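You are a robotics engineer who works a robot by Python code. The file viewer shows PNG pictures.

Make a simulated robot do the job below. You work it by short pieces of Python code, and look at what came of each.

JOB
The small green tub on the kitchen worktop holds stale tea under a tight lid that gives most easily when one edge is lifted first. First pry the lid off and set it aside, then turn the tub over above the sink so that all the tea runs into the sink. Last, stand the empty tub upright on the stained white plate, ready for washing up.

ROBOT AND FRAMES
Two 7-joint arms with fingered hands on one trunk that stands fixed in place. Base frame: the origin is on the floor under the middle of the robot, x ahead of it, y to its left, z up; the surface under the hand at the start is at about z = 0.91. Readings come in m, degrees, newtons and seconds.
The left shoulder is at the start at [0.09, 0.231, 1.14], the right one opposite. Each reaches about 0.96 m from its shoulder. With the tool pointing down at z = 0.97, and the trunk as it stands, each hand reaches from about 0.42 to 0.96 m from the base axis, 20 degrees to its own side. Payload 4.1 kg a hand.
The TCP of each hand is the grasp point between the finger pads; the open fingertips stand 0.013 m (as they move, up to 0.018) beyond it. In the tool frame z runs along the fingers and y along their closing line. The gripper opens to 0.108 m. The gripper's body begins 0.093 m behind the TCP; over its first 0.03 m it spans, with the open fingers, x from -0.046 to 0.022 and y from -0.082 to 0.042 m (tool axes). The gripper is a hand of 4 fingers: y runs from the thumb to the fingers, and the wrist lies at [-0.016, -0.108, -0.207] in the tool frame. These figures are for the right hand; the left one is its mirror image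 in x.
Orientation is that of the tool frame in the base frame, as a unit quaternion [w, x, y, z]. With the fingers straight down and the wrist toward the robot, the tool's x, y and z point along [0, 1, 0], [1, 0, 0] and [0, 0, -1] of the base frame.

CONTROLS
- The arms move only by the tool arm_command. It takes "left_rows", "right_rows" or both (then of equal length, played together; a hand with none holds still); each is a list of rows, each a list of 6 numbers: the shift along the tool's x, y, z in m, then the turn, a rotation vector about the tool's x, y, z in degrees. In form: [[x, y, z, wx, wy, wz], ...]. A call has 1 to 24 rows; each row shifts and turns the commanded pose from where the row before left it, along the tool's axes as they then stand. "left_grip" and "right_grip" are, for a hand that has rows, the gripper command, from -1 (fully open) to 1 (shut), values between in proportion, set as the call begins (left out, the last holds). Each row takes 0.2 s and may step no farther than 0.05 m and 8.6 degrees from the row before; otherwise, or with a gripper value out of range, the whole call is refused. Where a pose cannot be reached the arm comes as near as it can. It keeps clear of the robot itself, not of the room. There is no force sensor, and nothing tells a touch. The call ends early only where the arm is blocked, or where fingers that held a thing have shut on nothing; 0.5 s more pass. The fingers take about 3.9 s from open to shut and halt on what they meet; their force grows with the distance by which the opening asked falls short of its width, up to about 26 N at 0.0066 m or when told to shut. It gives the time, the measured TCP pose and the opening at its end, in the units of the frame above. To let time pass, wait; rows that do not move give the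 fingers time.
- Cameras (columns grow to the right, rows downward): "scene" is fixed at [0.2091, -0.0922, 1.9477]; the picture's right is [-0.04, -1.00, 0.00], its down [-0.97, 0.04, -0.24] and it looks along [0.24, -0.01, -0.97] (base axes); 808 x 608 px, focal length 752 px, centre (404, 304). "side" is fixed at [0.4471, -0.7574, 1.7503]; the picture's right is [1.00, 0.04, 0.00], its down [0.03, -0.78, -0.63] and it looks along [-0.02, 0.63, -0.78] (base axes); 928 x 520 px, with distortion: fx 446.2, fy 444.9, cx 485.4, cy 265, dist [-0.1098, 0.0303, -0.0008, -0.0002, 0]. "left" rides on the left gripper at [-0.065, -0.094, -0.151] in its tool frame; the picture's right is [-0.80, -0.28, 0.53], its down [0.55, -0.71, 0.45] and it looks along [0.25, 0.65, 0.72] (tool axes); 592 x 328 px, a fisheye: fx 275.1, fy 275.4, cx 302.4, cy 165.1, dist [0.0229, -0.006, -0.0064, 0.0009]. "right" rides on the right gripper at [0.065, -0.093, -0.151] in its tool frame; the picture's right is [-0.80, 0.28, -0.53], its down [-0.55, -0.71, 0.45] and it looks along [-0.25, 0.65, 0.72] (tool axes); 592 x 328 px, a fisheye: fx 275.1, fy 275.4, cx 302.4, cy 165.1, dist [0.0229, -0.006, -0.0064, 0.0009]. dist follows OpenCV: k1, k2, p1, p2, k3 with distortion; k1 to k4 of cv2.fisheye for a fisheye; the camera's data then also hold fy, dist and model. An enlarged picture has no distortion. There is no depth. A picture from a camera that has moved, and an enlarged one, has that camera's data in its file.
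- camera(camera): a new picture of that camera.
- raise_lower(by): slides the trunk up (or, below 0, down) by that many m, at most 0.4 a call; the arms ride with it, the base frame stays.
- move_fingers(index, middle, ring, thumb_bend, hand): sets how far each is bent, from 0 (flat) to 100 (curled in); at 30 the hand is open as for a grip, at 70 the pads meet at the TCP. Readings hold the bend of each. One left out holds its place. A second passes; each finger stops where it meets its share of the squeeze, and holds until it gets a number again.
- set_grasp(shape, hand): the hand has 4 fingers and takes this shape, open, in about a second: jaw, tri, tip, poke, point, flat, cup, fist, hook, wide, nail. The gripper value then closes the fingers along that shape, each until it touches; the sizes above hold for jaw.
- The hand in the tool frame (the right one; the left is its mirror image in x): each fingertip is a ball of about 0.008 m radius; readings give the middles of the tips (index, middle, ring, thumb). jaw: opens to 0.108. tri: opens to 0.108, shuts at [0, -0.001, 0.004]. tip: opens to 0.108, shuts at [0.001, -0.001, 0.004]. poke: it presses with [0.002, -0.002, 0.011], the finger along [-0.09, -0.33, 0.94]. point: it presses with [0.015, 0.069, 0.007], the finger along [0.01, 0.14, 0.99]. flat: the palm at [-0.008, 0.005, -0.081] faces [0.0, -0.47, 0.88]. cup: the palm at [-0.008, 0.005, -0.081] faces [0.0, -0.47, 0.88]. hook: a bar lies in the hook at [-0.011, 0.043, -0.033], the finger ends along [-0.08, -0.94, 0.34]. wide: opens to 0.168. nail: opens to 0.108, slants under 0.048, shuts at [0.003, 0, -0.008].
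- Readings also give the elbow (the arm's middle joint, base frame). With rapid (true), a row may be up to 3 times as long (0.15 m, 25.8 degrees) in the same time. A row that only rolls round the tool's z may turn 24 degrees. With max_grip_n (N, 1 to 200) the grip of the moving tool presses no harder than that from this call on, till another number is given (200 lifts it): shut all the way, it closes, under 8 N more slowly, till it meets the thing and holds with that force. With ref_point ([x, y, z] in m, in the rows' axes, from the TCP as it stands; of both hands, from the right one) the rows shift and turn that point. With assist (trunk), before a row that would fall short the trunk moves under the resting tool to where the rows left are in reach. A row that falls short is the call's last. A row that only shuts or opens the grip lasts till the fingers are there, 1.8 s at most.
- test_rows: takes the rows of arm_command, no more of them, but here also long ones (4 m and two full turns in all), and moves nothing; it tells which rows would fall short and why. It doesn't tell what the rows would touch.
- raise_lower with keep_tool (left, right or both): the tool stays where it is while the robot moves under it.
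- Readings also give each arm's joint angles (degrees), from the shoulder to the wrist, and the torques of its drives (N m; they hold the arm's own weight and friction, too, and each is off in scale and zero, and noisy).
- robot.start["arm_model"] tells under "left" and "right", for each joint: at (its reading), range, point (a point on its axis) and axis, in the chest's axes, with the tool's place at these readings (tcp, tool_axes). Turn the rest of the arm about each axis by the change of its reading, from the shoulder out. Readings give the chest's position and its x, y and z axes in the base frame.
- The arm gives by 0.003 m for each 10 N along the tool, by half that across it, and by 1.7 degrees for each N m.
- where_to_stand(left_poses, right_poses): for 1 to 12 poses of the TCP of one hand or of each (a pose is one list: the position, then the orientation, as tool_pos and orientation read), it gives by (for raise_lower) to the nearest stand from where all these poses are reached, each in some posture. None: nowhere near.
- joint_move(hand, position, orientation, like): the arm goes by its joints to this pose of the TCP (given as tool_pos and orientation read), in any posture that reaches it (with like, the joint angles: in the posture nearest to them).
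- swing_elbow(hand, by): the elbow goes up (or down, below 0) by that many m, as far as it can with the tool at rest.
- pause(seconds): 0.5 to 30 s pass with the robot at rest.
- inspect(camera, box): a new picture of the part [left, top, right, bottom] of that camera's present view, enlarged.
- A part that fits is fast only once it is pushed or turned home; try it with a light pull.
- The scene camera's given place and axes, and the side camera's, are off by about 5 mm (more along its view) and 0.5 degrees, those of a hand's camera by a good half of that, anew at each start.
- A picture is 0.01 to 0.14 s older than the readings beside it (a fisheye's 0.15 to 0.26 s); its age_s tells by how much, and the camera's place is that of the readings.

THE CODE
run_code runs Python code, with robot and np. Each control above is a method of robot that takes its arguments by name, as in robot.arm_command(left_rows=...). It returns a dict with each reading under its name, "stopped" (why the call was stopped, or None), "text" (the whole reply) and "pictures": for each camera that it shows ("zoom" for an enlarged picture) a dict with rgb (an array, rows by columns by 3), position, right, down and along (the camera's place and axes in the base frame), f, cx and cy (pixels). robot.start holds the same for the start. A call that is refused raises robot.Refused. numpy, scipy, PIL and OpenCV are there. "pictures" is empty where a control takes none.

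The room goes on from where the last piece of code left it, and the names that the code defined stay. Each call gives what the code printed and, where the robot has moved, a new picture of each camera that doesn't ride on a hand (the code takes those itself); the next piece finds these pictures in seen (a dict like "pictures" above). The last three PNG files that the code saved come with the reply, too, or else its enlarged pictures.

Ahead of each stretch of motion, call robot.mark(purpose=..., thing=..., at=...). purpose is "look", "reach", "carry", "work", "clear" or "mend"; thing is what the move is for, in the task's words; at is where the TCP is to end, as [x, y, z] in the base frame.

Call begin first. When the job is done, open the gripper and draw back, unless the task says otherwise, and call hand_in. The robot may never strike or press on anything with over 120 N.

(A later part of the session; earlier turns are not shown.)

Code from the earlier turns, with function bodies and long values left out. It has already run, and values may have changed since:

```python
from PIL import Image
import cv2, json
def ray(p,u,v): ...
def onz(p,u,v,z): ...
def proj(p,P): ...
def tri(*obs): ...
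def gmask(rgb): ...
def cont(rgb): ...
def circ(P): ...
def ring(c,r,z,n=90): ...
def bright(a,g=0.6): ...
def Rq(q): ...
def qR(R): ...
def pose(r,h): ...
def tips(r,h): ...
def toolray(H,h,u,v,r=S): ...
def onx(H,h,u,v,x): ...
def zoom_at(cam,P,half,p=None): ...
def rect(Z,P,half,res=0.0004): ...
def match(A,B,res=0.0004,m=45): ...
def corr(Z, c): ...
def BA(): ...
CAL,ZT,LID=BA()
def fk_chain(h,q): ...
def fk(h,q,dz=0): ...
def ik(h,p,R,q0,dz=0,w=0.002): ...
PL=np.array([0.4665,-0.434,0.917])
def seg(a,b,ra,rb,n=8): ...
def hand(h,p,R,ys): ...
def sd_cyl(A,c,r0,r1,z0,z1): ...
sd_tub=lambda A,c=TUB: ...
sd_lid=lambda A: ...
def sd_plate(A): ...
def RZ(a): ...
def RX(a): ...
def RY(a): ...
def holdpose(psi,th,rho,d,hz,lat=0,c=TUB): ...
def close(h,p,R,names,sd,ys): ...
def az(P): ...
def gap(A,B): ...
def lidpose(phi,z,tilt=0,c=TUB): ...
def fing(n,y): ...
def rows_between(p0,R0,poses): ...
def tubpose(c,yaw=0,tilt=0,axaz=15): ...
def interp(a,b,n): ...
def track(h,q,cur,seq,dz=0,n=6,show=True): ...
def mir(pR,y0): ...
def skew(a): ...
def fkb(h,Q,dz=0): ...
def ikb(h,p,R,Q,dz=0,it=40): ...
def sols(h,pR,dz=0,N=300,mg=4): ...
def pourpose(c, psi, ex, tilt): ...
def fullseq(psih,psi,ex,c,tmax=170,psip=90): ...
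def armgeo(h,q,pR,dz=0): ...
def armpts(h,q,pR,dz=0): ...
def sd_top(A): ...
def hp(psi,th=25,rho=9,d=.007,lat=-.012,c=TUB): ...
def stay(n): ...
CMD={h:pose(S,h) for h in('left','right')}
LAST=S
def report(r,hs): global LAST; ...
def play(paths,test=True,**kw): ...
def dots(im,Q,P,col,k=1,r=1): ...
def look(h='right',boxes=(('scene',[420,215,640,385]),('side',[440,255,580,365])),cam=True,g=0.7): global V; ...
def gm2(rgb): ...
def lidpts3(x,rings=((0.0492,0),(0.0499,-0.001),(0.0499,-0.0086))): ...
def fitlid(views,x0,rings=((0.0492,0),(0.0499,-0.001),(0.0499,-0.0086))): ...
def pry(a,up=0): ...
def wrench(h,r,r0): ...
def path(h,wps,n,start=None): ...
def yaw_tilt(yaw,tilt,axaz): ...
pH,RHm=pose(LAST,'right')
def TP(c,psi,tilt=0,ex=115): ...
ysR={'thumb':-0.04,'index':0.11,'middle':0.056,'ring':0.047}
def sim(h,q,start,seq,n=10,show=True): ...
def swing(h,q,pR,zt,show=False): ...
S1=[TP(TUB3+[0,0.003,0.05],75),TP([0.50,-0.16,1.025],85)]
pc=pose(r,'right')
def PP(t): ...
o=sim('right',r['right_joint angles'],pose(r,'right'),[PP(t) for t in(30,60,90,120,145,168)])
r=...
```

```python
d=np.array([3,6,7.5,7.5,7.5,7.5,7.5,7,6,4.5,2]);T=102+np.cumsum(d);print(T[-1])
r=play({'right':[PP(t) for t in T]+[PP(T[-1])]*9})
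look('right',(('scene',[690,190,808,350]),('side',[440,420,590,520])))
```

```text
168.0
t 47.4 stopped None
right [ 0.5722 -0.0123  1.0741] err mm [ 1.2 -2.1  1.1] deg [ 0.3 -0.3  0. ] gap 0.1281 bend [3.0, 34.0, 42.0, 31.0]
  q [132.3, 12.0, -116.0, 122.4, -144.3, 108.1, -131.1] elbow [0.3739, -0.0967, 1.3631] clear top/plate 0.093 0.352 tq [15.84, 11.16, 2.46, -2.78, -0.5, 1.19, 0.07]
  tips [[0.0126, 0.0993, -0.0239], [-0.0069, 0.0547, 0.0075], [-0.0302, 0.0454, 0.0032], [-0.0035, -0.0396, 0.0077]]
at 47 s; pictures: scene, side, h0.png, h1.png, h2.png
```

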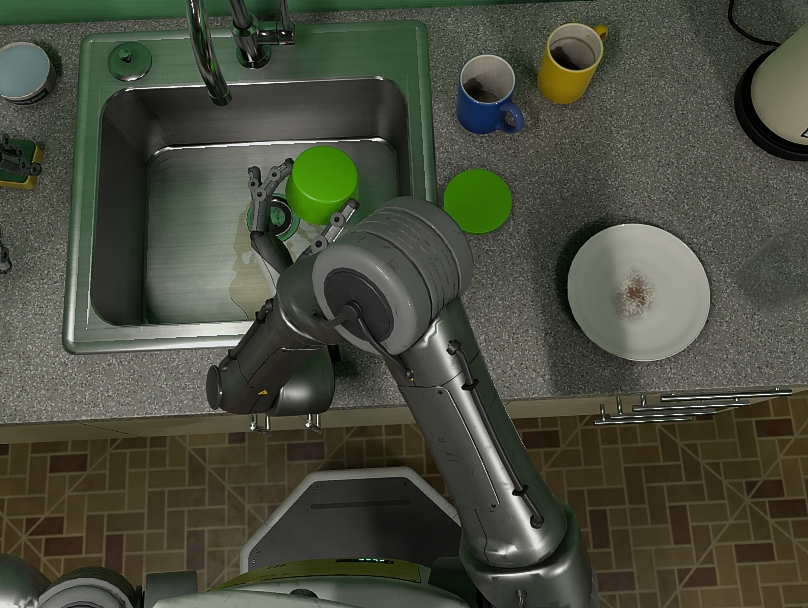

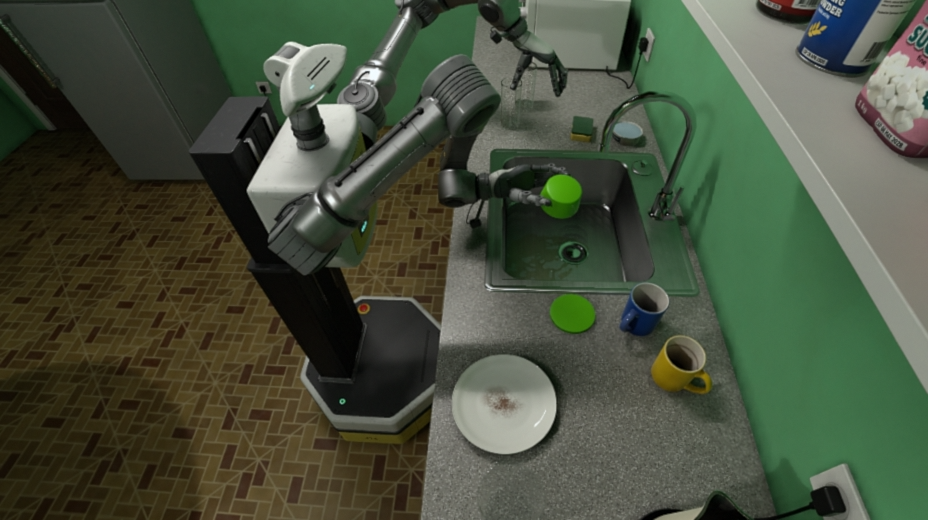

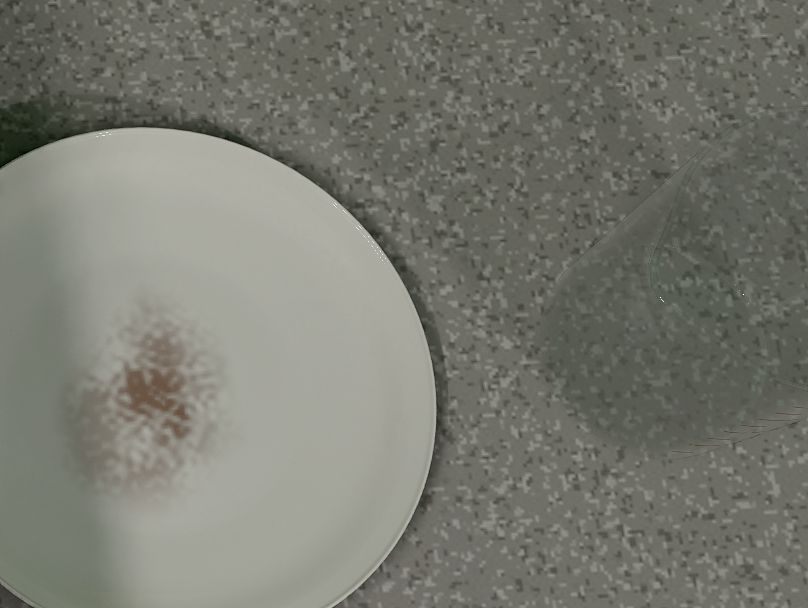

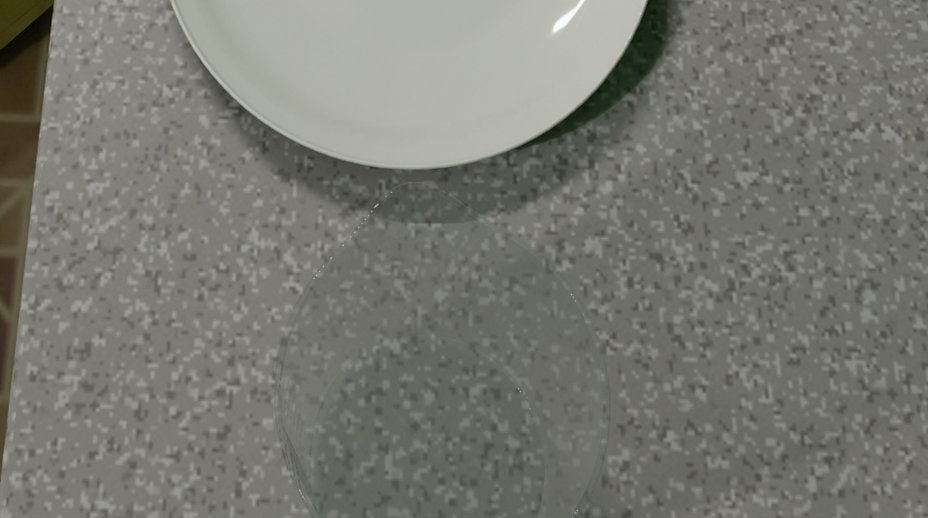

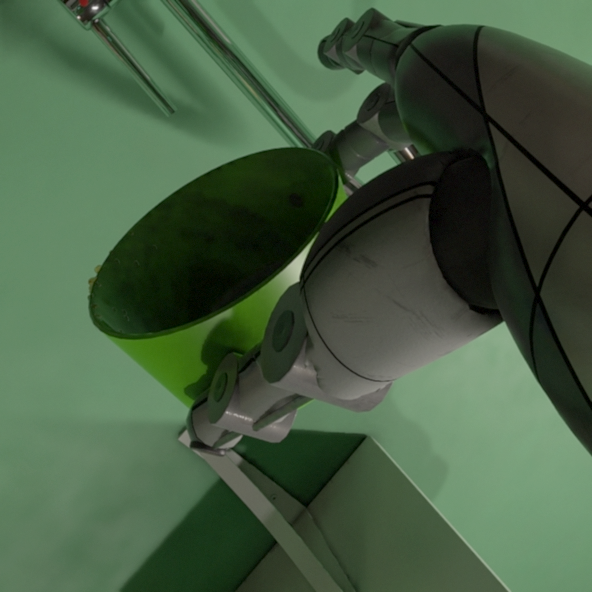

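```python
Js,Jd=V['scene'],V['side']
print('foot',onz(Js,650,345,ZT),onz(Js,538,345,ZT),onz(Jd,430,462,ZT),onz(Jd,317,462,ZT))
print('spout',tri((Js,652,290),(Jd,415,183)),tri((Js,660,335),(Jd,415,183)))
for z in (1.0,1.03,1.06):print(z,circ([onz(Jd,*q,z) for q in[(278,400),(610,400),(576,297),(576,513),(302,497)]]))
for i,(J,a) in enumerate(((Js,0),(Jd,1))):
    g=cv2.GaussianBlur(J['rgb'].astype(np.float32),(0,0),5)[...,1];g=np.clip((g-np.percentile(g,5))/(np.percentile(g,65)-np.percentile(g,5)),0,1)
    Image.fromarray((255*g).astype(np.uint8)).save(f'h{i}.png')
```

```text
foot [ 0.4773 -0.6253  0.9101] [ 0.4794 -0.5832  0.9101] [ 0.4769 -0.6253  0.9101] [ 0.4375 -0.6267  0.9101]
spout (array([ 0.4659, -0.5663,  1.0313]), [np.float64(0.0013527610027378918), np.float64(0.0013527610027377558)]) (array([ 0.4589, -0.5672,  1.0264]), [np.float64(0.008817429036964097), np.float64(0.008817429036964204)])
1.0 (array([ 0.4773, -0.62  ,  0.0525]), np.float64(0.00045205266812147496))
1.03 (array([ 0.4759, -0.6256,  0.0504]), np.float64(0.0004335621195108303))
1.06 (array([ 0.4746, -0.6311,  0.0483]), np.float64(0.0004151292069437032))
at 47 s; pictures: h0.png, h1.png
```

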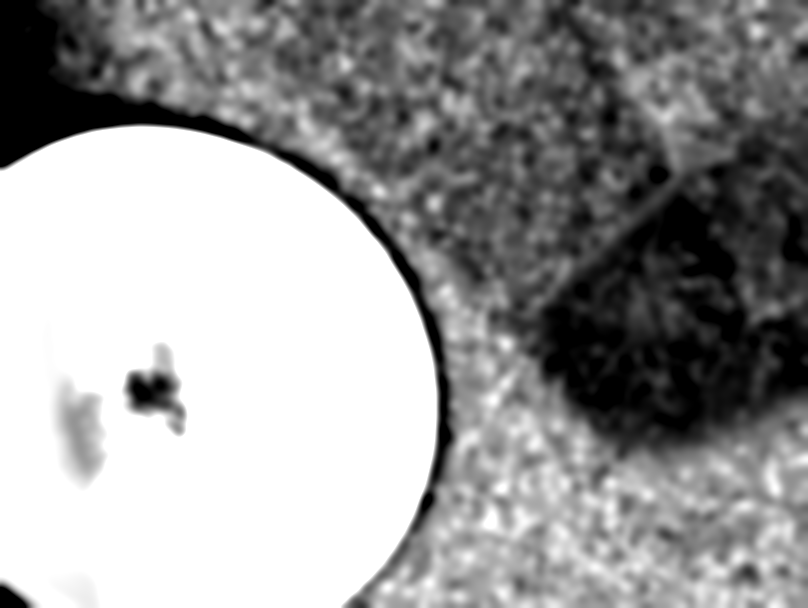

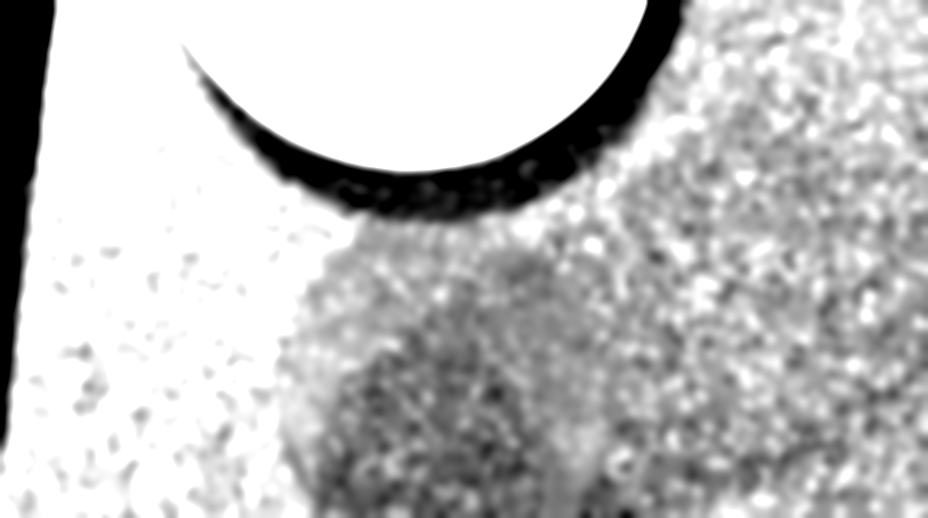

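```python
JUG=np.array([0.477,-0.6255,ZT]);sd_jug=lambda A:sd_cyl(A,JUG,0.048,0.062,ZT,1.04)
pc=pose(LAST,'right');PC=PL+[0,0.002,0.026]
for psi in (45,52,60):
    sq=[PP(130),PP(90),TP([0.585,-0.012,1.03],99,50,111),TP([0.575,-0.05,1.03],95,10,111),TP([0.53,-0.22,1.03],76),TP(PC+[0.01,0.04,0.07],psi+3),TP(PC+[0,0,0.03],psi),TP(PC,psi)]
    o=sim('right',LAST['right_joint angles'],pc,sq)
    print(psi,robot.test_rows(right_rows=rows_between(*pc,sq))['text'].split('\n')[0],'jug',[round(float(sd_jug(np.vstack([armpts('right',a[0],s)]+list(hand('right',*s,ysR).values()))).min()),3) for a,s in zip(o,sq)])
```

```text
[ 126.   30. -102.  124. -138.   93. -119.] elb [ 0.4  -0.21  1.37] wr [0.35 0.01 1.13] top 0.100 hand 0.051 plate 0.313 tap 0.058 joint 8
[ 115.   49.  -91.  125. -134.   71. -106.] elb [ 0.4  -0.35  1.33] wr [ 0.39 -0.06  1.18] top 0.174 hand 0.103 plate 0.285 tap 0.052 joint 19
[ 101.   65.  -84.  121. -125.   41.  -97.] elb [ 0.36 -0.47  1.27] wr [ 0.44 -0.15  1.18] top 0.201 hand 0.099 plate 0.235 tap 0.052 joint 19
[  81.   77.  -77.  119. -121.   12.  -81.] elb [ 0.31 -0.54  1.2 ] wr [ 0.46 -0.26  1.11] top 0.145 hand 0.098 plate 0.150 tap 0.077 joint 23
[  29.  102.  -29.  134. -152.   12.  -39.] elb [ 0.13 -0.61  1.2 ] wr [ 0.35 -0.39  1.09] top 0.125 hand 0.097 plate 0.101 tap 0.168 joint 10
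[  10.  133.  -43.  152. -216.   48.   35.] elb [ 0.07 -0.53  1.36] wr [ 0.24 -0.46  1.07] top 0.110 hand 0.080 plate 0.066 tap 0.370 joint -52
[   8.  128.  -51.  149. -225.   52.   36.] elb [ 0.08 -0.55  1.33] wr [ 0.23 -0.49  1.03] top 0.075 hand 0.040 plate 0.033 tap 0.527 joint -61
[   6.  123.  -51.  147. -226.   53.   32.] elb [ 0.08 -0.57  1.3 ] wr [ 0.23 -0.49  1.  ] top 0.049 hand 0.010 plate 0.003 tap 0.568 joint -62
45 every row is in reach jug [0.412, 0.291, 0.19, 0.126, 0.168, 0.08, 0.048, 0.052]
[ 126.   30. -102.  124. -138.   93. -119.] elb [ 0.4  -0.21  1.37] wr [0.35 0.01 1.13] top 0.100 hand 0.051 plate 0.313 tap 0.058 joint 8
[ 115.   49.  -91.  125. -134.   71. -106.] elb [ 0.4  -0.35  1.33] wr [ 0.39 -0.06  1.18] top 0.174 hand 0.103 plate 0.285 tap 0.052 joint 19
[ 101.   65.  -84.  121. -125.   41.  -97.] elb [ 0.36 -0.47  1.27] wr [ 0.44 -0.15  1.18] top 0.201 hand 0.099 plate 0.235 tap 0.052 joint 19
[  81.   77.  -77.  119. -121.   12.  -81.] elb [ 0.31 -0.54  1.2 ] wr [ 0.46 -0.26  1.11] top 0.145 hand 0.098 plate 0.150 tap 0.077 joint 23
[  29.  102.  -29.  134. -152.   12.  -39.] elb [ 0.13 -0.61  1.2 ] wr [ 0.35 -0.39  1.09] top 0.125 hand 0.097 plate 0.101 tap 0.168 joint 10
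[  14.  132.  -50.  149. -232.   43.   43.] elb [ 0.06 -0.54  1.35] wr [ 0.25 -0.49  1.07] top 0.108 hand 0.080 plate 0.066 tap 0.370 joint -68
[  11.  128.  -57.  146. -239.   47.   44.] elb [ 0.07 -0.56  1.33] wr [ 0.24 -0.52  1.03] top 0.072 hand 0.040 plate 0.033 tap 0.533 joint -75
[  10.  123.  -58.  144. -239.   48.   40.] elb [ 0.08 -0.57  1.3 ] wr [ 0.24 -0.52  1.  ] top 0.045 hand 0.010 plate 0.003 tap 0.574 joint -75
52 every row is in reach jug [0.412, 0.291, 0.19, 0.126, 0.168, 0.07, 0.046, 0.049]
[ 126.   30. -102.  124. -138.   93. -119.] elb [ 0.4  -0.21  1.37] wr [0.35 0.01 1.13] top 0.100 hand 0.051 plate 0.313 tap 0.058 joint 8
[ 115.   49.  -91.  125. -134.   71. -106.] elb [ 0.4  -0.35  1.33] wr [ 0.39 -0.06  1.18] top 0.174 hand 0.103 plate 0.285 tap 0.052 joint 19
[ 101.   65.  -84.  121. -125.   41.  -97.] elb [ 0.36 -0.47  1.27] wr [ 0.44 -0.15  1.18] top 0.201 hand 0.099 plate 0.235 tap 0.052 joint 19
[  81.   77.  -77.  119. -121.   12.  -81.] elb [ 0.31 -0.54  1.2 ] wr [ 0.46 -0.26  1.11] top 0.145 hand 0.098 plate 0.150 tap 0.077 joint 23
[  29.  102.  -29.  134. -152.   12.  -39.] elb [ 0.13 -0.61  1.2 ] wr [ 0.35 -0.39  1.09] top 0.125 hand 0.097 plate 0.101 tap 0.168 joint 10
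[ -77.   91.   65.  126. -159.   -3.  -38.] elb [-0.03 -0.6   1.21] wr [ 0.27 -0.52  1.07] top 0.108 hand 0.080 plate 0.066 tap 0.369 joint -21
[ -68.   87.   52.  123. -162.   -6.  -41.] elb [-0.05 -0.6   1.18] wr [ 0.25 -0.55  1.03] top 0.069 hand 0.040 plate 0.033 tap 0.540 joint -10
[ -60.   85.   41.  122. -164.   -6.  -43.] elb [-0.05 -0.61  1.15] wr [ 0.25 -0.55  1.  ] top 0.040 hand 0.010 plate 0.003 tap 0.580 joint -1
60 right hand would fall short: row 6, 7 (row 6: joint 1 at its end (1 is at the shoulder); short by 0.061 m and 4.0 degrees; another posture of the arm reaches the last pose; with assist the robot looks for a place from which the rows are in reach) jug [0.412, 0.291, 0.19, 0.126, 0.168, 0.061, 0.035, 0.038]
at 47 s; pictures: scene, side
```

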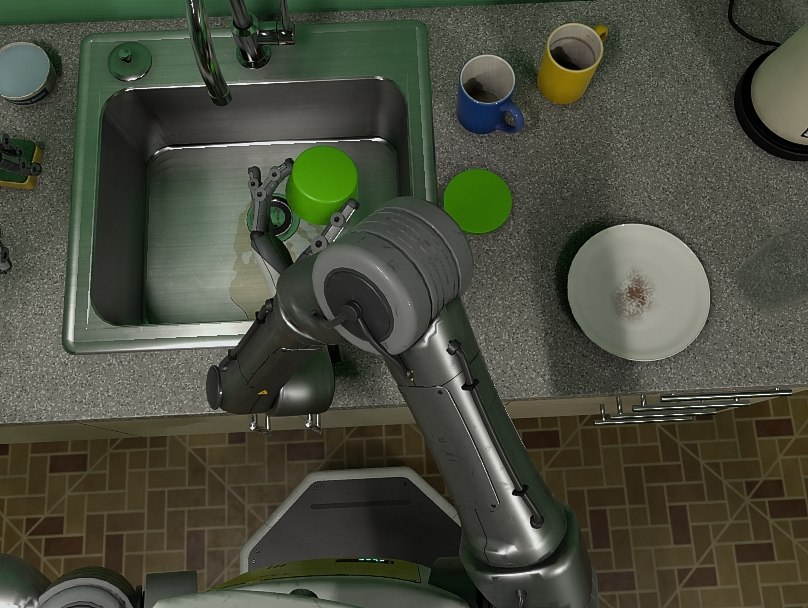

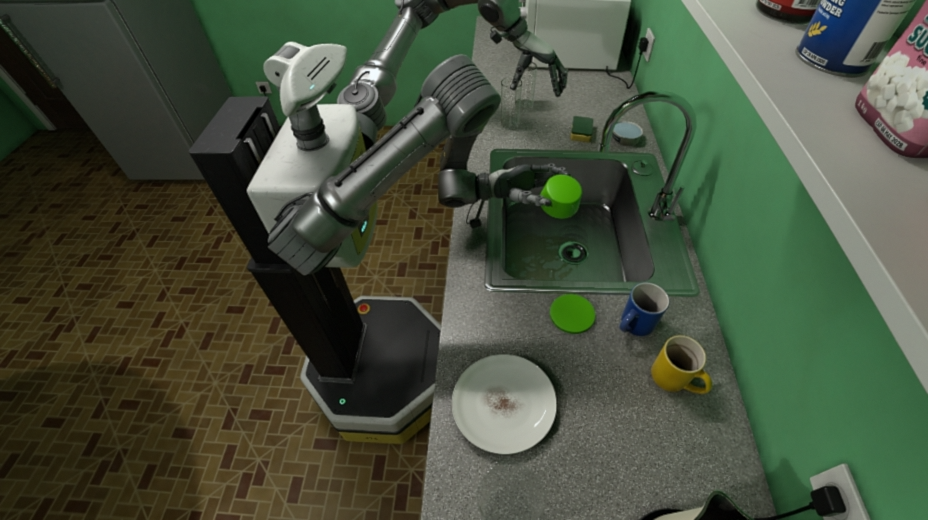

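```python
for pm,pm2,psi in ((88,75,62),(92,78,60),(85,72,64),(92,80,66),(95,80,56)):
    sq=[PP(130),PP(90),TP([0.585,-0.012,1.03],99,50,111),TP([0.575,-0.05,1.03],98,10,111),TP([0.54,-0.20,1.03],pm),TP([0.505,-0.32,1.025],pm2),TP(PC+[0.008,0.03,0.065],psi+3),TP(PC+[0,0,0.03],psi),TP(PC,psi),TP(PC+[0,0,0.08],psi),TP(PC+[0,0,0.16],psi)]
    o=sim('right',LAST['right_joint angles'],pc,sq,show=False)
    print((pm,pm2,psi),robot.test_rows(right_rows=rows_between(*pc,sq))['text'].split('\n')[0],'jug',[round(float(sd_jug(np.vstack([armpts('right',a[0],s)]+list(hand('right',*s,ysR).values()))).min()),3) for a,s in zip(o,sq)])
    for a in o[3:]:print('   ',a[0].round(),round(a[1],3),round(a[4]))
```

```text
(88, 75, 62) every row is in reach jug [0.412, 0.291, 0.19, 0.152, 0.125, 0.104, 0.051, 0.032, 0.035, 0.027, 0.075]
    [  91.   77.  -93.  116. -107.    2.  -94.] 0.145 23
    [ 106.   98. -120.  121. -125.  -14.  -71.] 0.125 23
    [ 103.  119. -114.  129. -162.   -8.  -36.] 0.12 2
    [  98.  130. -115.  128. -165.  -10.  -36.] 0.103 -1
    [ 107.  133. -127.  125. -166.  -12.  -41.] 0.068 -2
    [ 116.  134. -138.  123. -167.  -12.  -45.] 0.039 -3
    [  92.  133. -107.  127. -165.  -12.  -33.] 0.047 -2
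    [  72.  136.  -80.  128. -166.  -14.  -18.] 0.126 -2
(92, 78, 60) every row is in reach jug [0.412, 0.291, 0.19, 0.152, 0.124, 0.092, 0.053, 0.035, 0.038, 0.029, 0.076]
    [  91.   77.  -93.  116. -107.    2.  -94.] 0.145 23
    [ 115.   95. -130.  119. -131.  -20.  -65.] 0.125 17
    [ 113.  120. -123.  130. -179.   -9.  -20.] 0.12 -15
    [ 102.  132. -116.  133. -181.   -4.  -20.] 0.103 -17
    [ 110.  136. -128.  130. -184.   -6.  -23.] 0.069 -20
    [ 118.  137. -138.  128. -186.   -6.  -26.] 0.04 -22
    [  96.  135. -109.  132. -181.   -6.  -17.] 0.047 -21
    [  76.  137.  -82.  132. -179.   -9.   -6.] 0.126 -17
(85, 72, 64) every row is in reach jug [0.412, 0.291, 0.19, 0.152, 0.122, 0.107, 0.049, 0.03, 0.033, 0.024, 0.074]
    [  91.   77.  -93.  116. -107.    2.  -94.] 0.145 23
    [  94.   99. -107.  123. -118.  -10.  -79.] 0.125 21
    [  91.  118. -106.  127. -137.   -9.  -61.] 0.12 17
    [  83.  126. -105.  123. -144.  -18.  -56.] 0.103 17
    [  90.  126. -119.  119. -139.  -22.  -65.] 0.068 21
    [  97.  124. -131.  116. -134.  -25.  -75.] 0.038 16
    [  78.  130. -100.  122. -146.  -20.  -51.] 0.046 17
    [  63.  135.  -75.  124. -153.  -20.  -32.] 0.126 11
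(92, 80, 66) every row is in reach jug [0.412, 0.291, 0.19, 0.152, 0.124, 0.083, 0.047, 0.027, 0.031, 0.022, 0.073]
    [  91.   77.  -93.  116. -107.    2.  -94.] 0.145 23
    [ 115.   95. -130.  119. -131.  -20.  -65.] 0.125 17
    [ 117.  119. -126.  129. -181.  -12.  -19.] 0.12 -17
    [ 106.  131. -120.  129. -186.  -12.  -17.] 0.103 -22
    [ 113.  135. -130.  126. -187.  -14.  -22.] 0.068 -23
    [ 120.  136. -140.  124. -188.  -14.  -25.] 0.038 -24
    [ 101.  134. -113.  128. -186.  -14.  -14.] 0.046 -23
    [  85.  136.  -88.  129. -188.  -16.    0.] 0.126 -24
(95, 80, 56) every row is in reach jug [0.412, 0.291, 0.19, 0.152, 0.119, 0.082, 0.057, 0.04, 0.043, 0.035, 0.078]
    [  91.   77.  -93.  116. -107.    2.  -94.] 0.145 23
    [ 118.   92. -134.  116. -133.  -24.  -63.] 0.125 13
    [ 119.  120. -128.  129. -185.  -12.  -16.] 0.12 -21
    [ 100.  133. -115.  137. -187.    3.  -13.] 0.103 -24
    [ 109.  136. -127.  134. -191.    2.  -15.] 0.07 -27
    [ 117.  138. -138.  133. -194.    2.  -18.] 0.042 -30
    [  94.  136. -108.  136. -186.    1.  -11.] 0.049 -29
    [  73.  138.  -79.  135. -179.   -3.   -3.] 0.127 -21
at 47 s; pictures: scene, side
```

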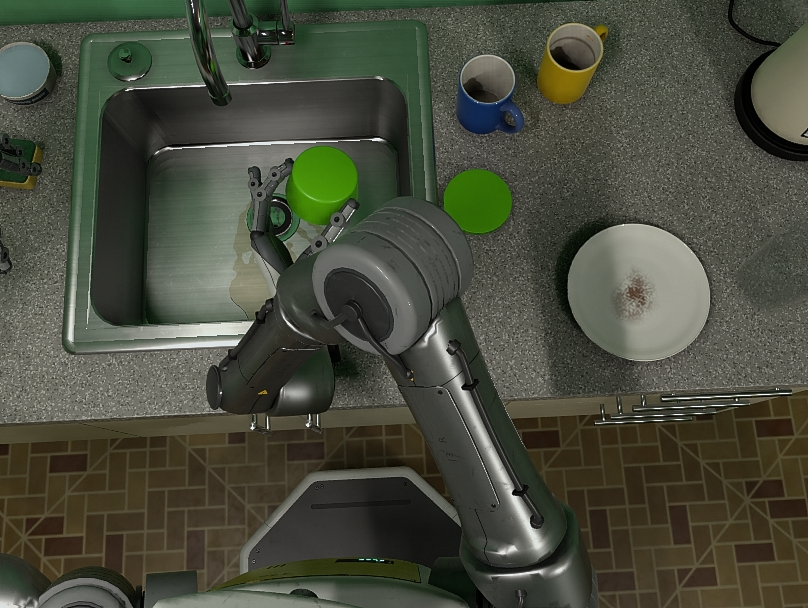

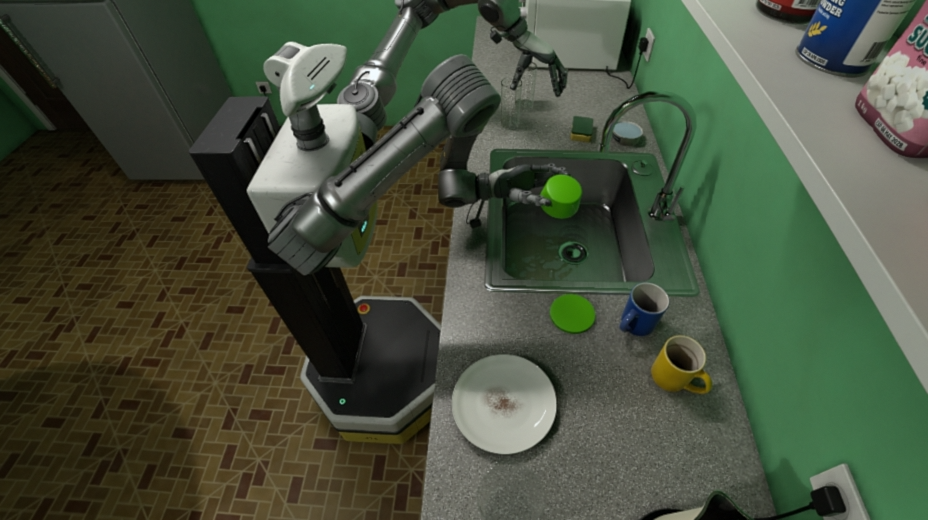

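```python
robot.mark(purpose='carry',thing='empty green tub, to the stained white plate',at=TP(PC,62)[0].tolist())
d=np.r_[2,4.5,6.5,[7.55]*18,5,3,1.1];T=168-np.cumsum(d)
def BK(t):
    z=np.interp(t,[0,60,100,168],[1.03,1.03,1.037,1.0+0.083*(168/180)**1.5]);k=np.clip((70-t)/60,0,1)**2
    return TP([0.585-0.01*k,-0.01-0.04*k,z],99-k,t,111)
r=play({'right':[BK(t) for t in T]})
best=None
for pm,pm2,psi in ((85,72,62),(83,71,62),(87,73,62),(85,72,64),(89,75,64),(81,70,62)):
    wp=[TP([0.54,-0.20,1.03],pm),TP([0.505,-0.32,1.025],pm2),TP(PC+[0.008,0.03,0.062],psi+2),TP(PC+[0,0,0.018],psi)]
    P_=path('right',wp,17);o=sim('right',r['right_joint angles'],CMD['right'],P_,n=3,show=False)
    mj=min(a[4] for a in o);jg=min(float(sd_jug(np.vstack([armpts('right',a[0],s)]+list(hand('right',*s,ysR).values()))).min()) for a,s in zip(o,P_))
    print(pm,pm2,psi,round(mj),round(jg,3),round(min(a[1] for a in o),3),o[-1][0].round())
    if jg>0.024 and min(a[1] for a in o)>0.03 and (best is None or mj>best[0]):best=(mj,P_,psi)
if best and best[0]>5 and r['stopped'] is None:
    PSI=best[2];r=play({'right':best[1]})
BP=(('scene',[545,190,808,390]),('side',[420,330,600,500]))
look('right',BP)
```

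```text
t 52.4 stopped None
right [ 0.5681 -0.0643  1.0348] err mm [ 1.  -3.5  0.5] deg [ 0.1 -0.1  0.3] gap 0.1281 bend [3.0, 34.0, 42.0, 30.0]
  q [93.9, 76.7, -94.3, 116.7, -118.8, 2.0, -81.6] elbow [0.3115, -0.5276, 1.2389] clear top/plate 0.145 0.145 tq [17.11, 4.76, 9.47, -1.88, 0.57, -1.14, 0.03]
  tips [[0.0126, 0.0993, -0.0239], [-0.0069, 0.0547, 0.0075], [-0.0302, 0.0454, 0.0032], [-0.0035, -0.0396, 0.0077]]
85 72 62 17 0.033 0.057 [  93.  126. -124.  119. -134.  -22.  -72.]
83 71 62 18 0.033 0.057 [  64.  122. -103.  117. -117.  -31.  -85.]
87 73 62 11 0.033 0.057 [ 105.  131. -130.  121. -152.  -15.  -55.]
85 72 64 17 0.031 0.056 [  90.  125. -121.  117. -135.  -24.  -70.]
89 75 64 -4 0.031 0.056 [ 110.  132. -131.  123. -168.  -14.  -40.]
81 70 62 16 0.033 0.057 [  -2.  125.  -50.  116. -100.  -47.  -93.]
t 56.2 stopped None
right [ 0.4533 -0.4396  0.9645] err mm [-0.3 -2.9  0.3] deg [ 0.3 -0.2  0.2] gap 0.1281 bend [3.0, 34.0, 42.0, 30.0]
  q [58.1, 121.2, -99.0, 117.0, -115.3, -33.0, -86.4] elbow [0.0319, -0.5914, 1.2583] clear top/plate 0.056 0.084 tq [3.87, 11.21, 7.48, -1.17, 0.69, -1.2, -0.02]
  tips [[0.0126, 0.0993, -0.0239], [-0.0069, 0.0547, 0.0075], [-0.0302, 0.0454, 0.0032], [-0.0035, -0.0396, 0.0077]]
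at 56 s; pictures: scene, side, h0.png, h1.png, h2.png
```

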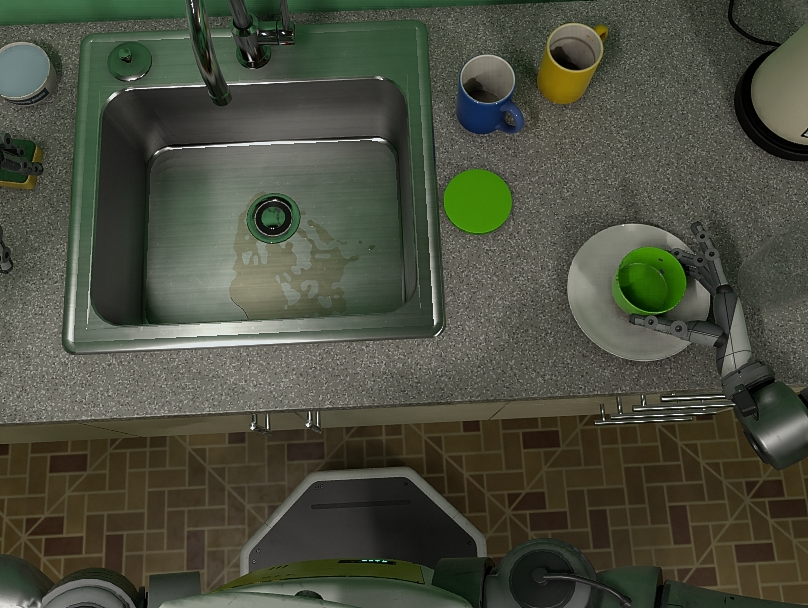

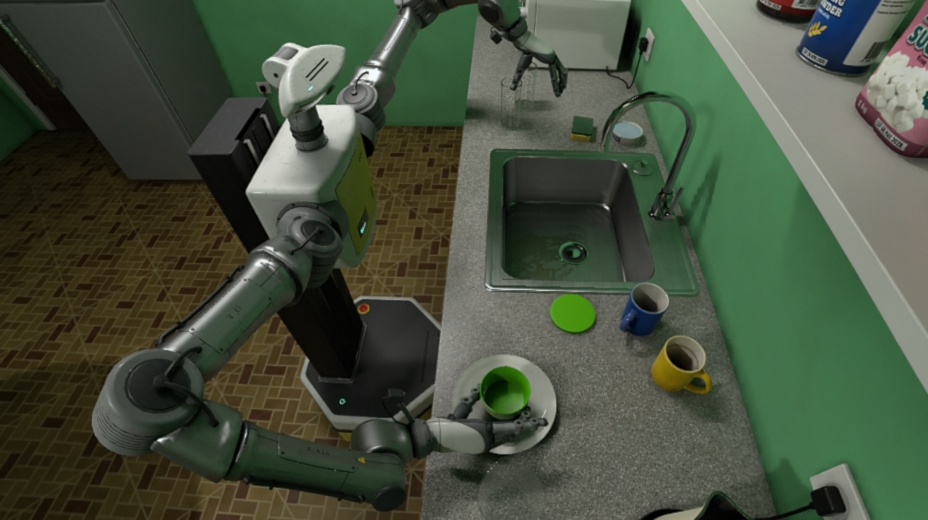

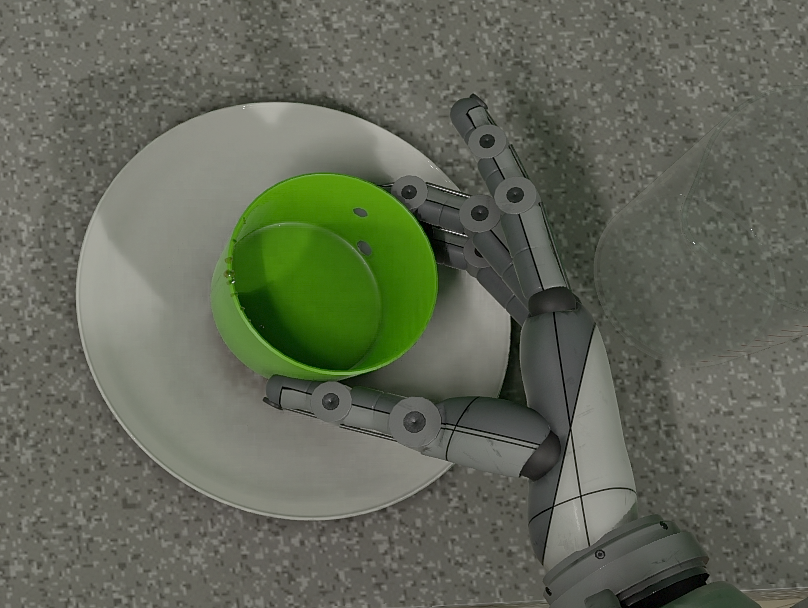

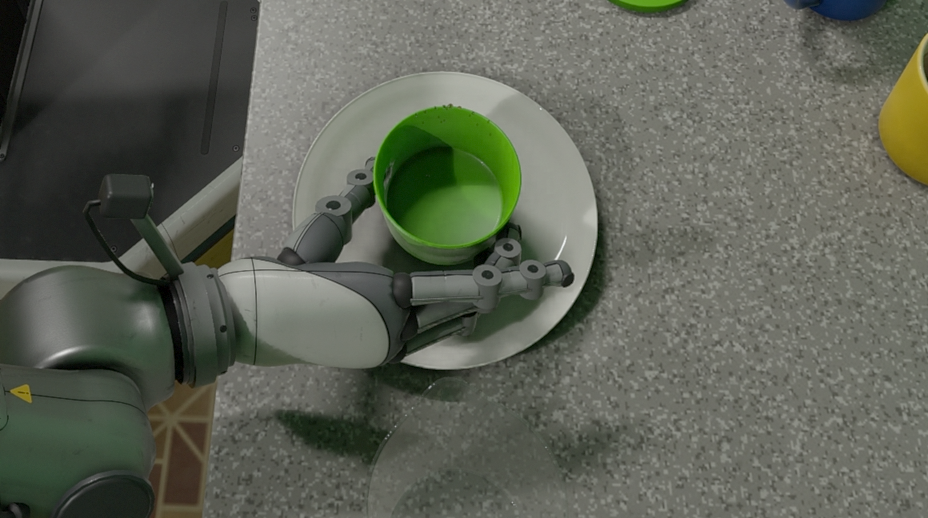

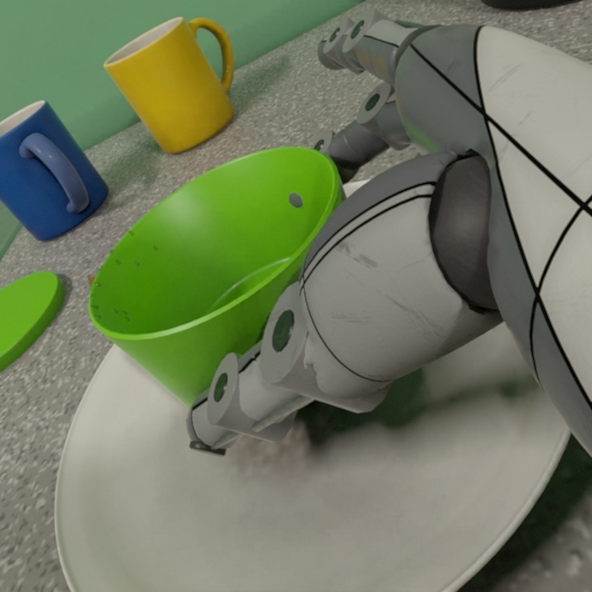

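```python
R1=LAST;c=CMD['right']
r=play({'right':path('right',[(c[0]+[0,0.002,-0.0182],c[1])],5)})
print(wrench('right',r,R1));look('right',BP);print(tips(LAST,'right')-PL)
```

```text
t 58.1 stopped None
right [ 0.4531 -0.4354  0.9461] err mm [-0.5 -0.7  0.1] deg [ 0.3 -0.2  0.2] gap 0.1281 bend [3.0, 34.0, 42.0, 31.0]
  q [57.5, 118.8, -101.6, 116.2, -112.3, -35.1, -91.1] elbow [0.0446, -0.595, 1.2522] clear top/plate 0.038 0.075 tq [5.13, 11.33, 6.79, -0.84, 0.74, -1.19, -0.06]
  tips [[0.0126, 0.0993, -0.0239], [-0.0069, 0.0547, 0.0075], [-0.0302, 0.0454, 0.0032], [-0.0035, -0.0396, 0.0077]]
[-0.6  1.2  0.3 -0.1 -0.  -0.4]
[[ 0.0627 -0.0604  0.0654]
 [ 0.0376 -0.0237  0.0283]
 [ 0.0259 -0.0327  0.0076]
 [-0.0445  0.0214  0.0167]]
at 58 s; pictures: scene, side, h0.png, h1.png, h2.png
```

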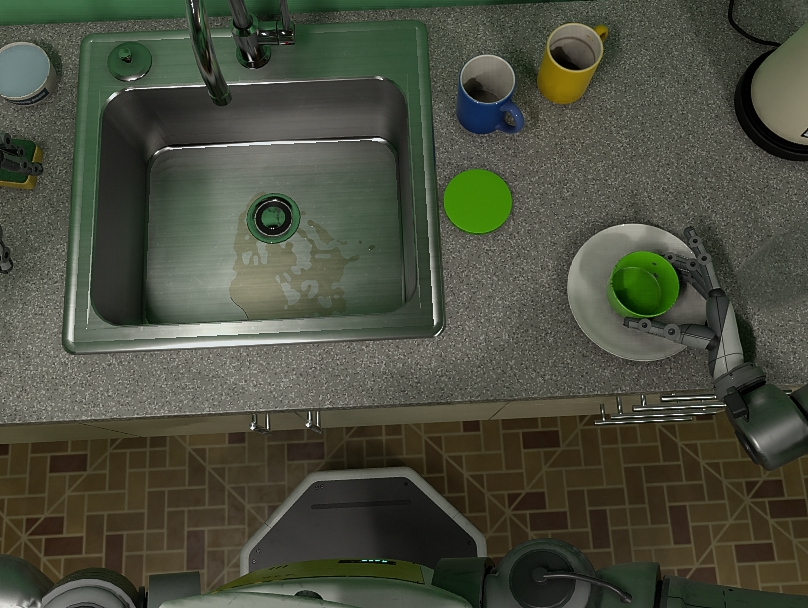

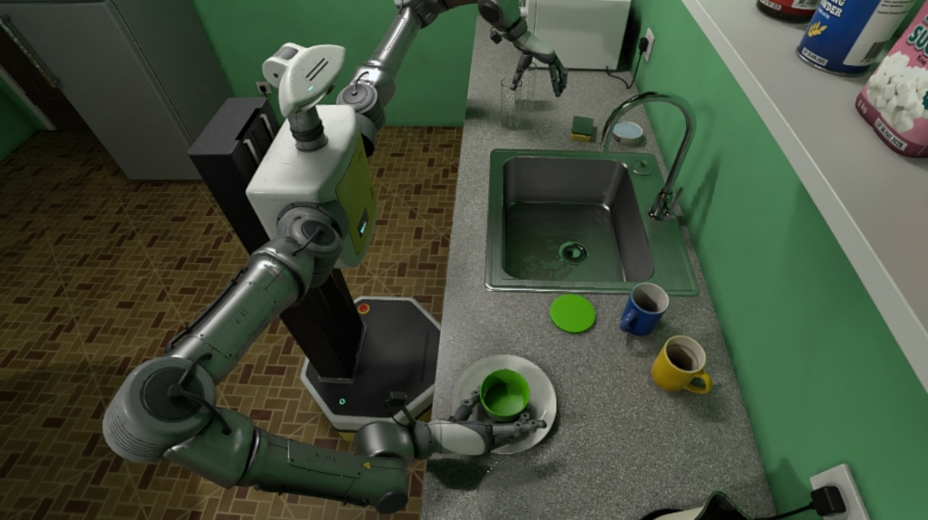

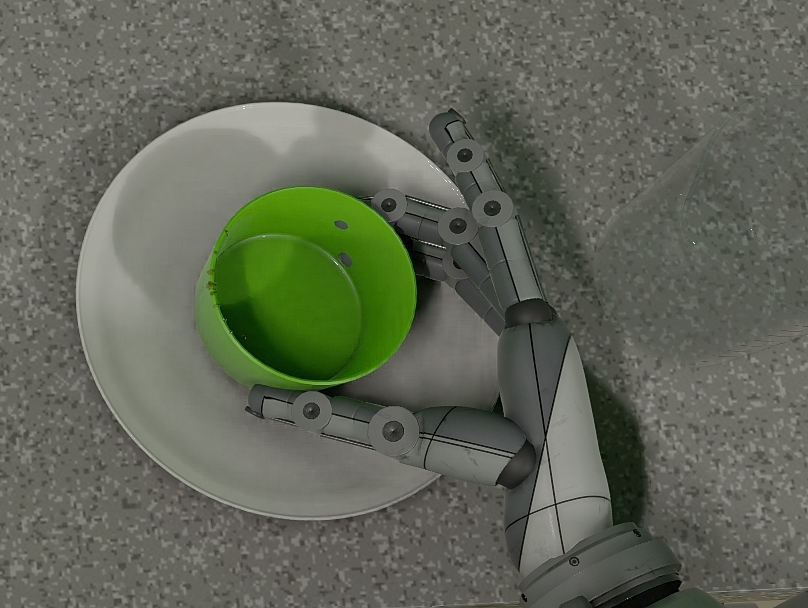

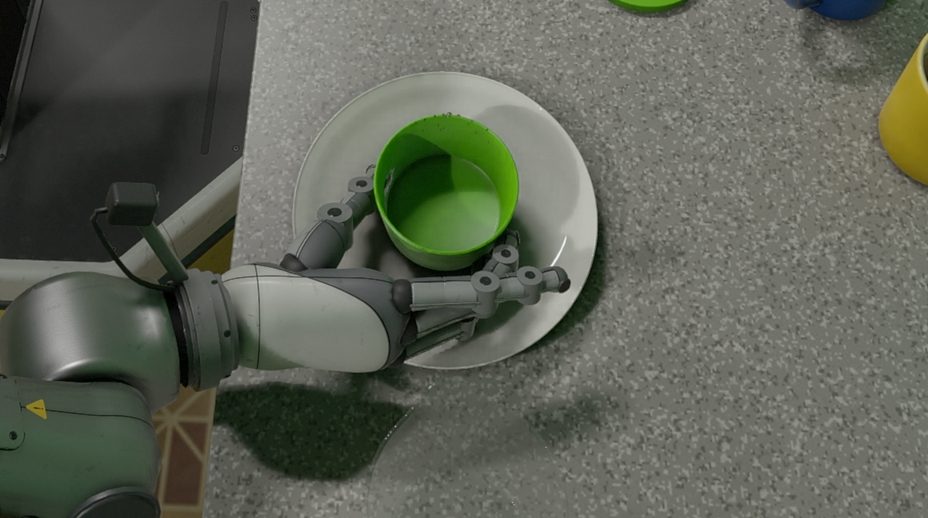

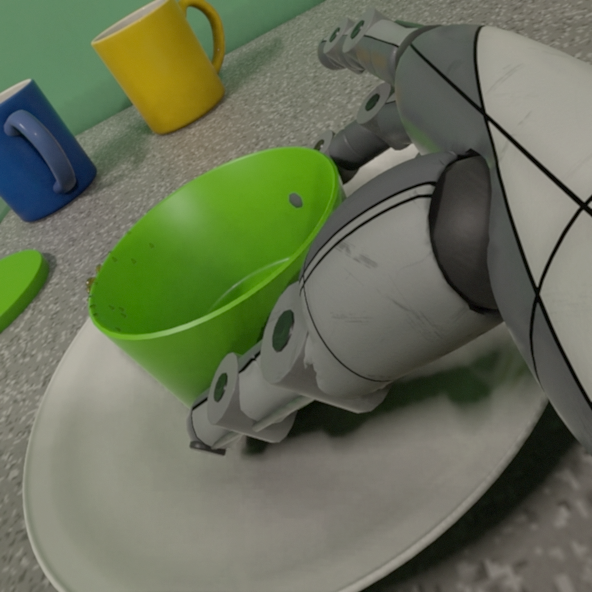

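```python
END=CMD['right'][0]+[-0.015,0.0,0.19]
robot.mark(purpose='clear',thing='empty green tub',at=END.tolist())
r=robot.move_fingers(hand='right',middle=22,ring=24,thumb_bend=36);report(r,['right'])
look('right',BP);T_=tips(LAST,'right')-PL;print(T_,np.linalg.norm(T_[:,:2]-[0,0.003],axis=1))
```

```text
t 59.3 stopped None
right [ 0.453  -0.4354  0.9462] err mm [-0.6 -0.7  0.2] deg [ 0.3 -0.2  0.2] gap 0.1321 bend [3.0, 22.0, 24.0, 15.0]
  q [57.5, 118.8, -101.6, 116.2, -112.3, -35.1, -91.1] elbow [0.0446, -0.595, 1.2522] clear top/plate 0.038 0.075 tq [4.88, 11.08, 6.39, -1.19, 0.62, -1.23, -0.07]
  tips [[0.0126, 0.0993, -0.0239], [-0.0084, 0.0774, 0.0029], [-0.0288, 0.0719, -0.003], [-0.0048, -0.0427, 0.0035]]
[[ 0.0626 -0.0604  0.0655]
 [ 0.055  -0.0384  0.0324]
 [ 0.046  -0.0491  0.0155]
 [-0.0494  0.019   0.0169]] [0.0891 0.0688 0.0695 0.052 ]
at 59 s; pictures: scene, side, h0.png, h1.png, h2.png
```

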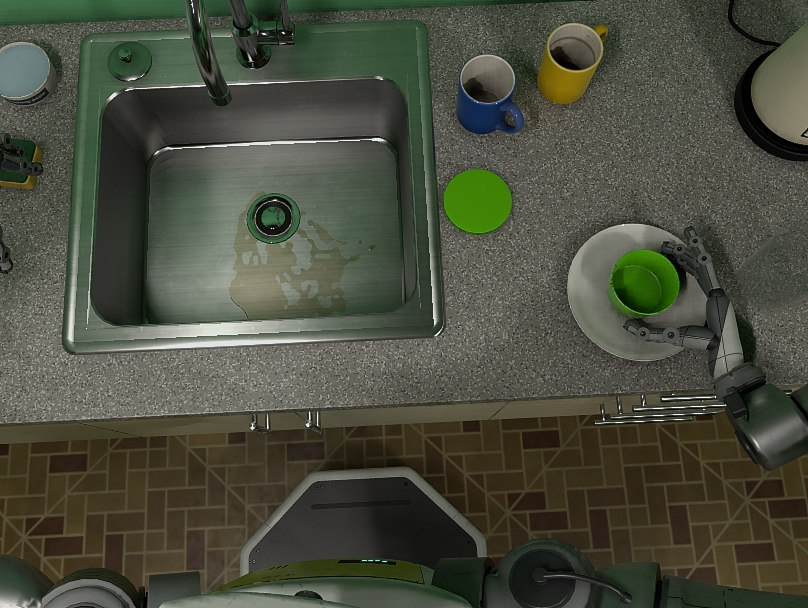

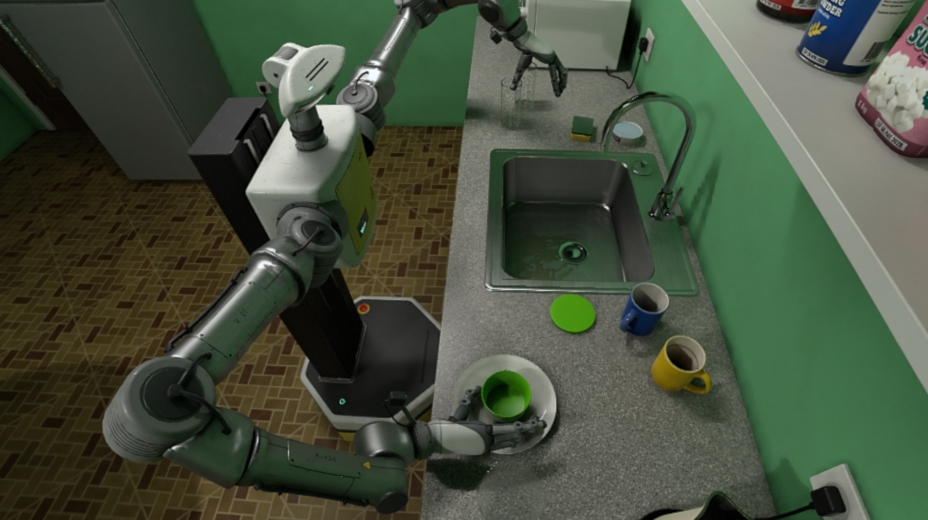

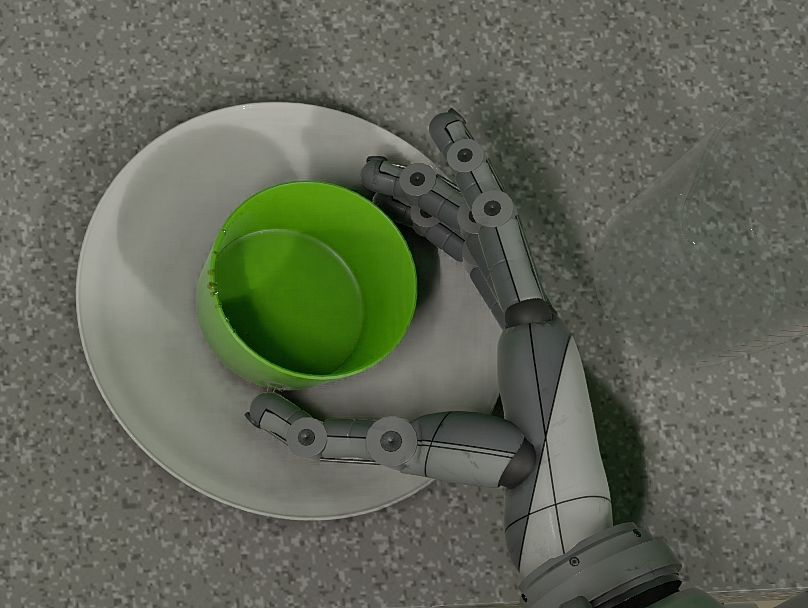

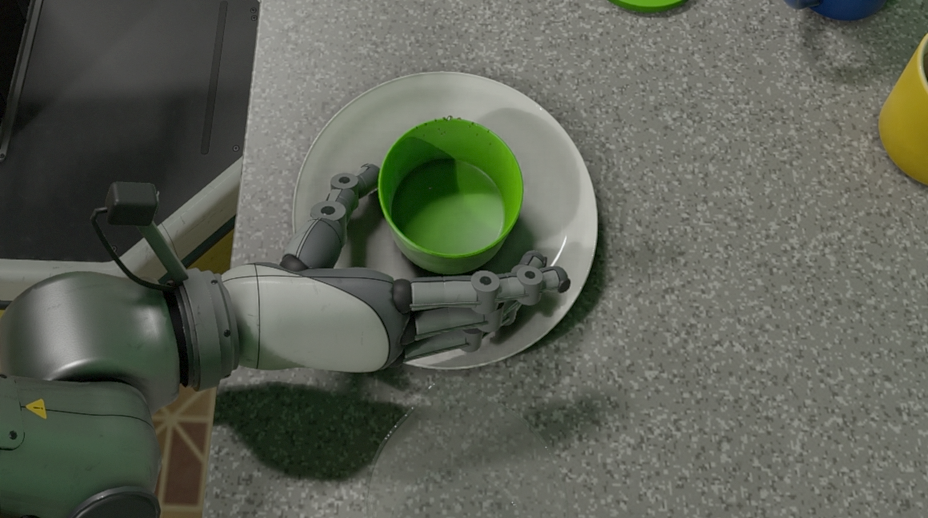

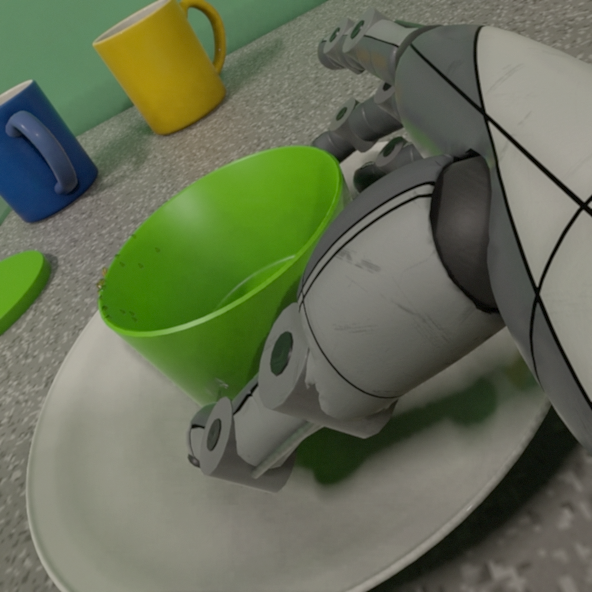

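```python
c=CMD['right']
P_=path('right',[(c[0]+[-0.007,0.0,0.012],c[1]),(c[0]+[-0.012,-0.007,0.05],c[1]),(c[0]+[-0.016,-0.008,0.10],c[1]),(END,c[1])],11)
o=sim('right',LAST['right_joint angles'],c,P_,n=3,show=False)
tc=PL+[0.002,0.001,0];ft=np.array(LAST['right_fingertips'])
print('joint',round(min(a[4] for a in o)),'jug',min(float(sd_jug(np.vstack([armpts('right',a[0],s)]+list(hand('right',*s,{**ysR,'middle':.078,'ring':.072}).values()))).min()) for a,s in zip(o,P_)))
print('tips to tub',[round(float(sd_tub(np.c_[p+ft@R.T,[.009]*4],tc).min()),4) for p,R in P_])
r=play({'right':P_})
look('right',(('scene',[545,190,808,390]),('side',[420,330,600,500]),('scene',[40,10,560,430])),cam=False)
```

```text
joint 5 jug 0.02927705930423812
tips to tub [0.0057, 0.0046, 0.0072, 0.0207, 0.0407, 0.0627, 0.0851, 0.1076, 0.1282, 0.1413, 0.1458]
t 62.0 stopped None
right [ 0.4412 -0.4374  1.136 ] err mm [ 2.6 -2.7 -0. ] deg [ 0.2 -0.1  0.2] gap 0.132 bend [3.0, 22.0, 24.0, 15.0]
  q [44.8, 141.8, -64.0, 122.1, -132.4, -27.9, -45.3] elbow [-0.0429, -0.5096, 1.3563] clear top/plate 0.228 0.224 tq [2.21, 10.7, 6.81, -4.91, 0.64, -0.63, -0.07]
  tips [[0.0126, 0.0993, -0.0239], [-0.0097, 0.0757, 0.0016], [-0.0288, 0.0719, -0.003], [-0.0048, -0.0427, 0.0035]]
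at 62 s; pictures: scene, side, h0.png, h1.png, h2.png
```

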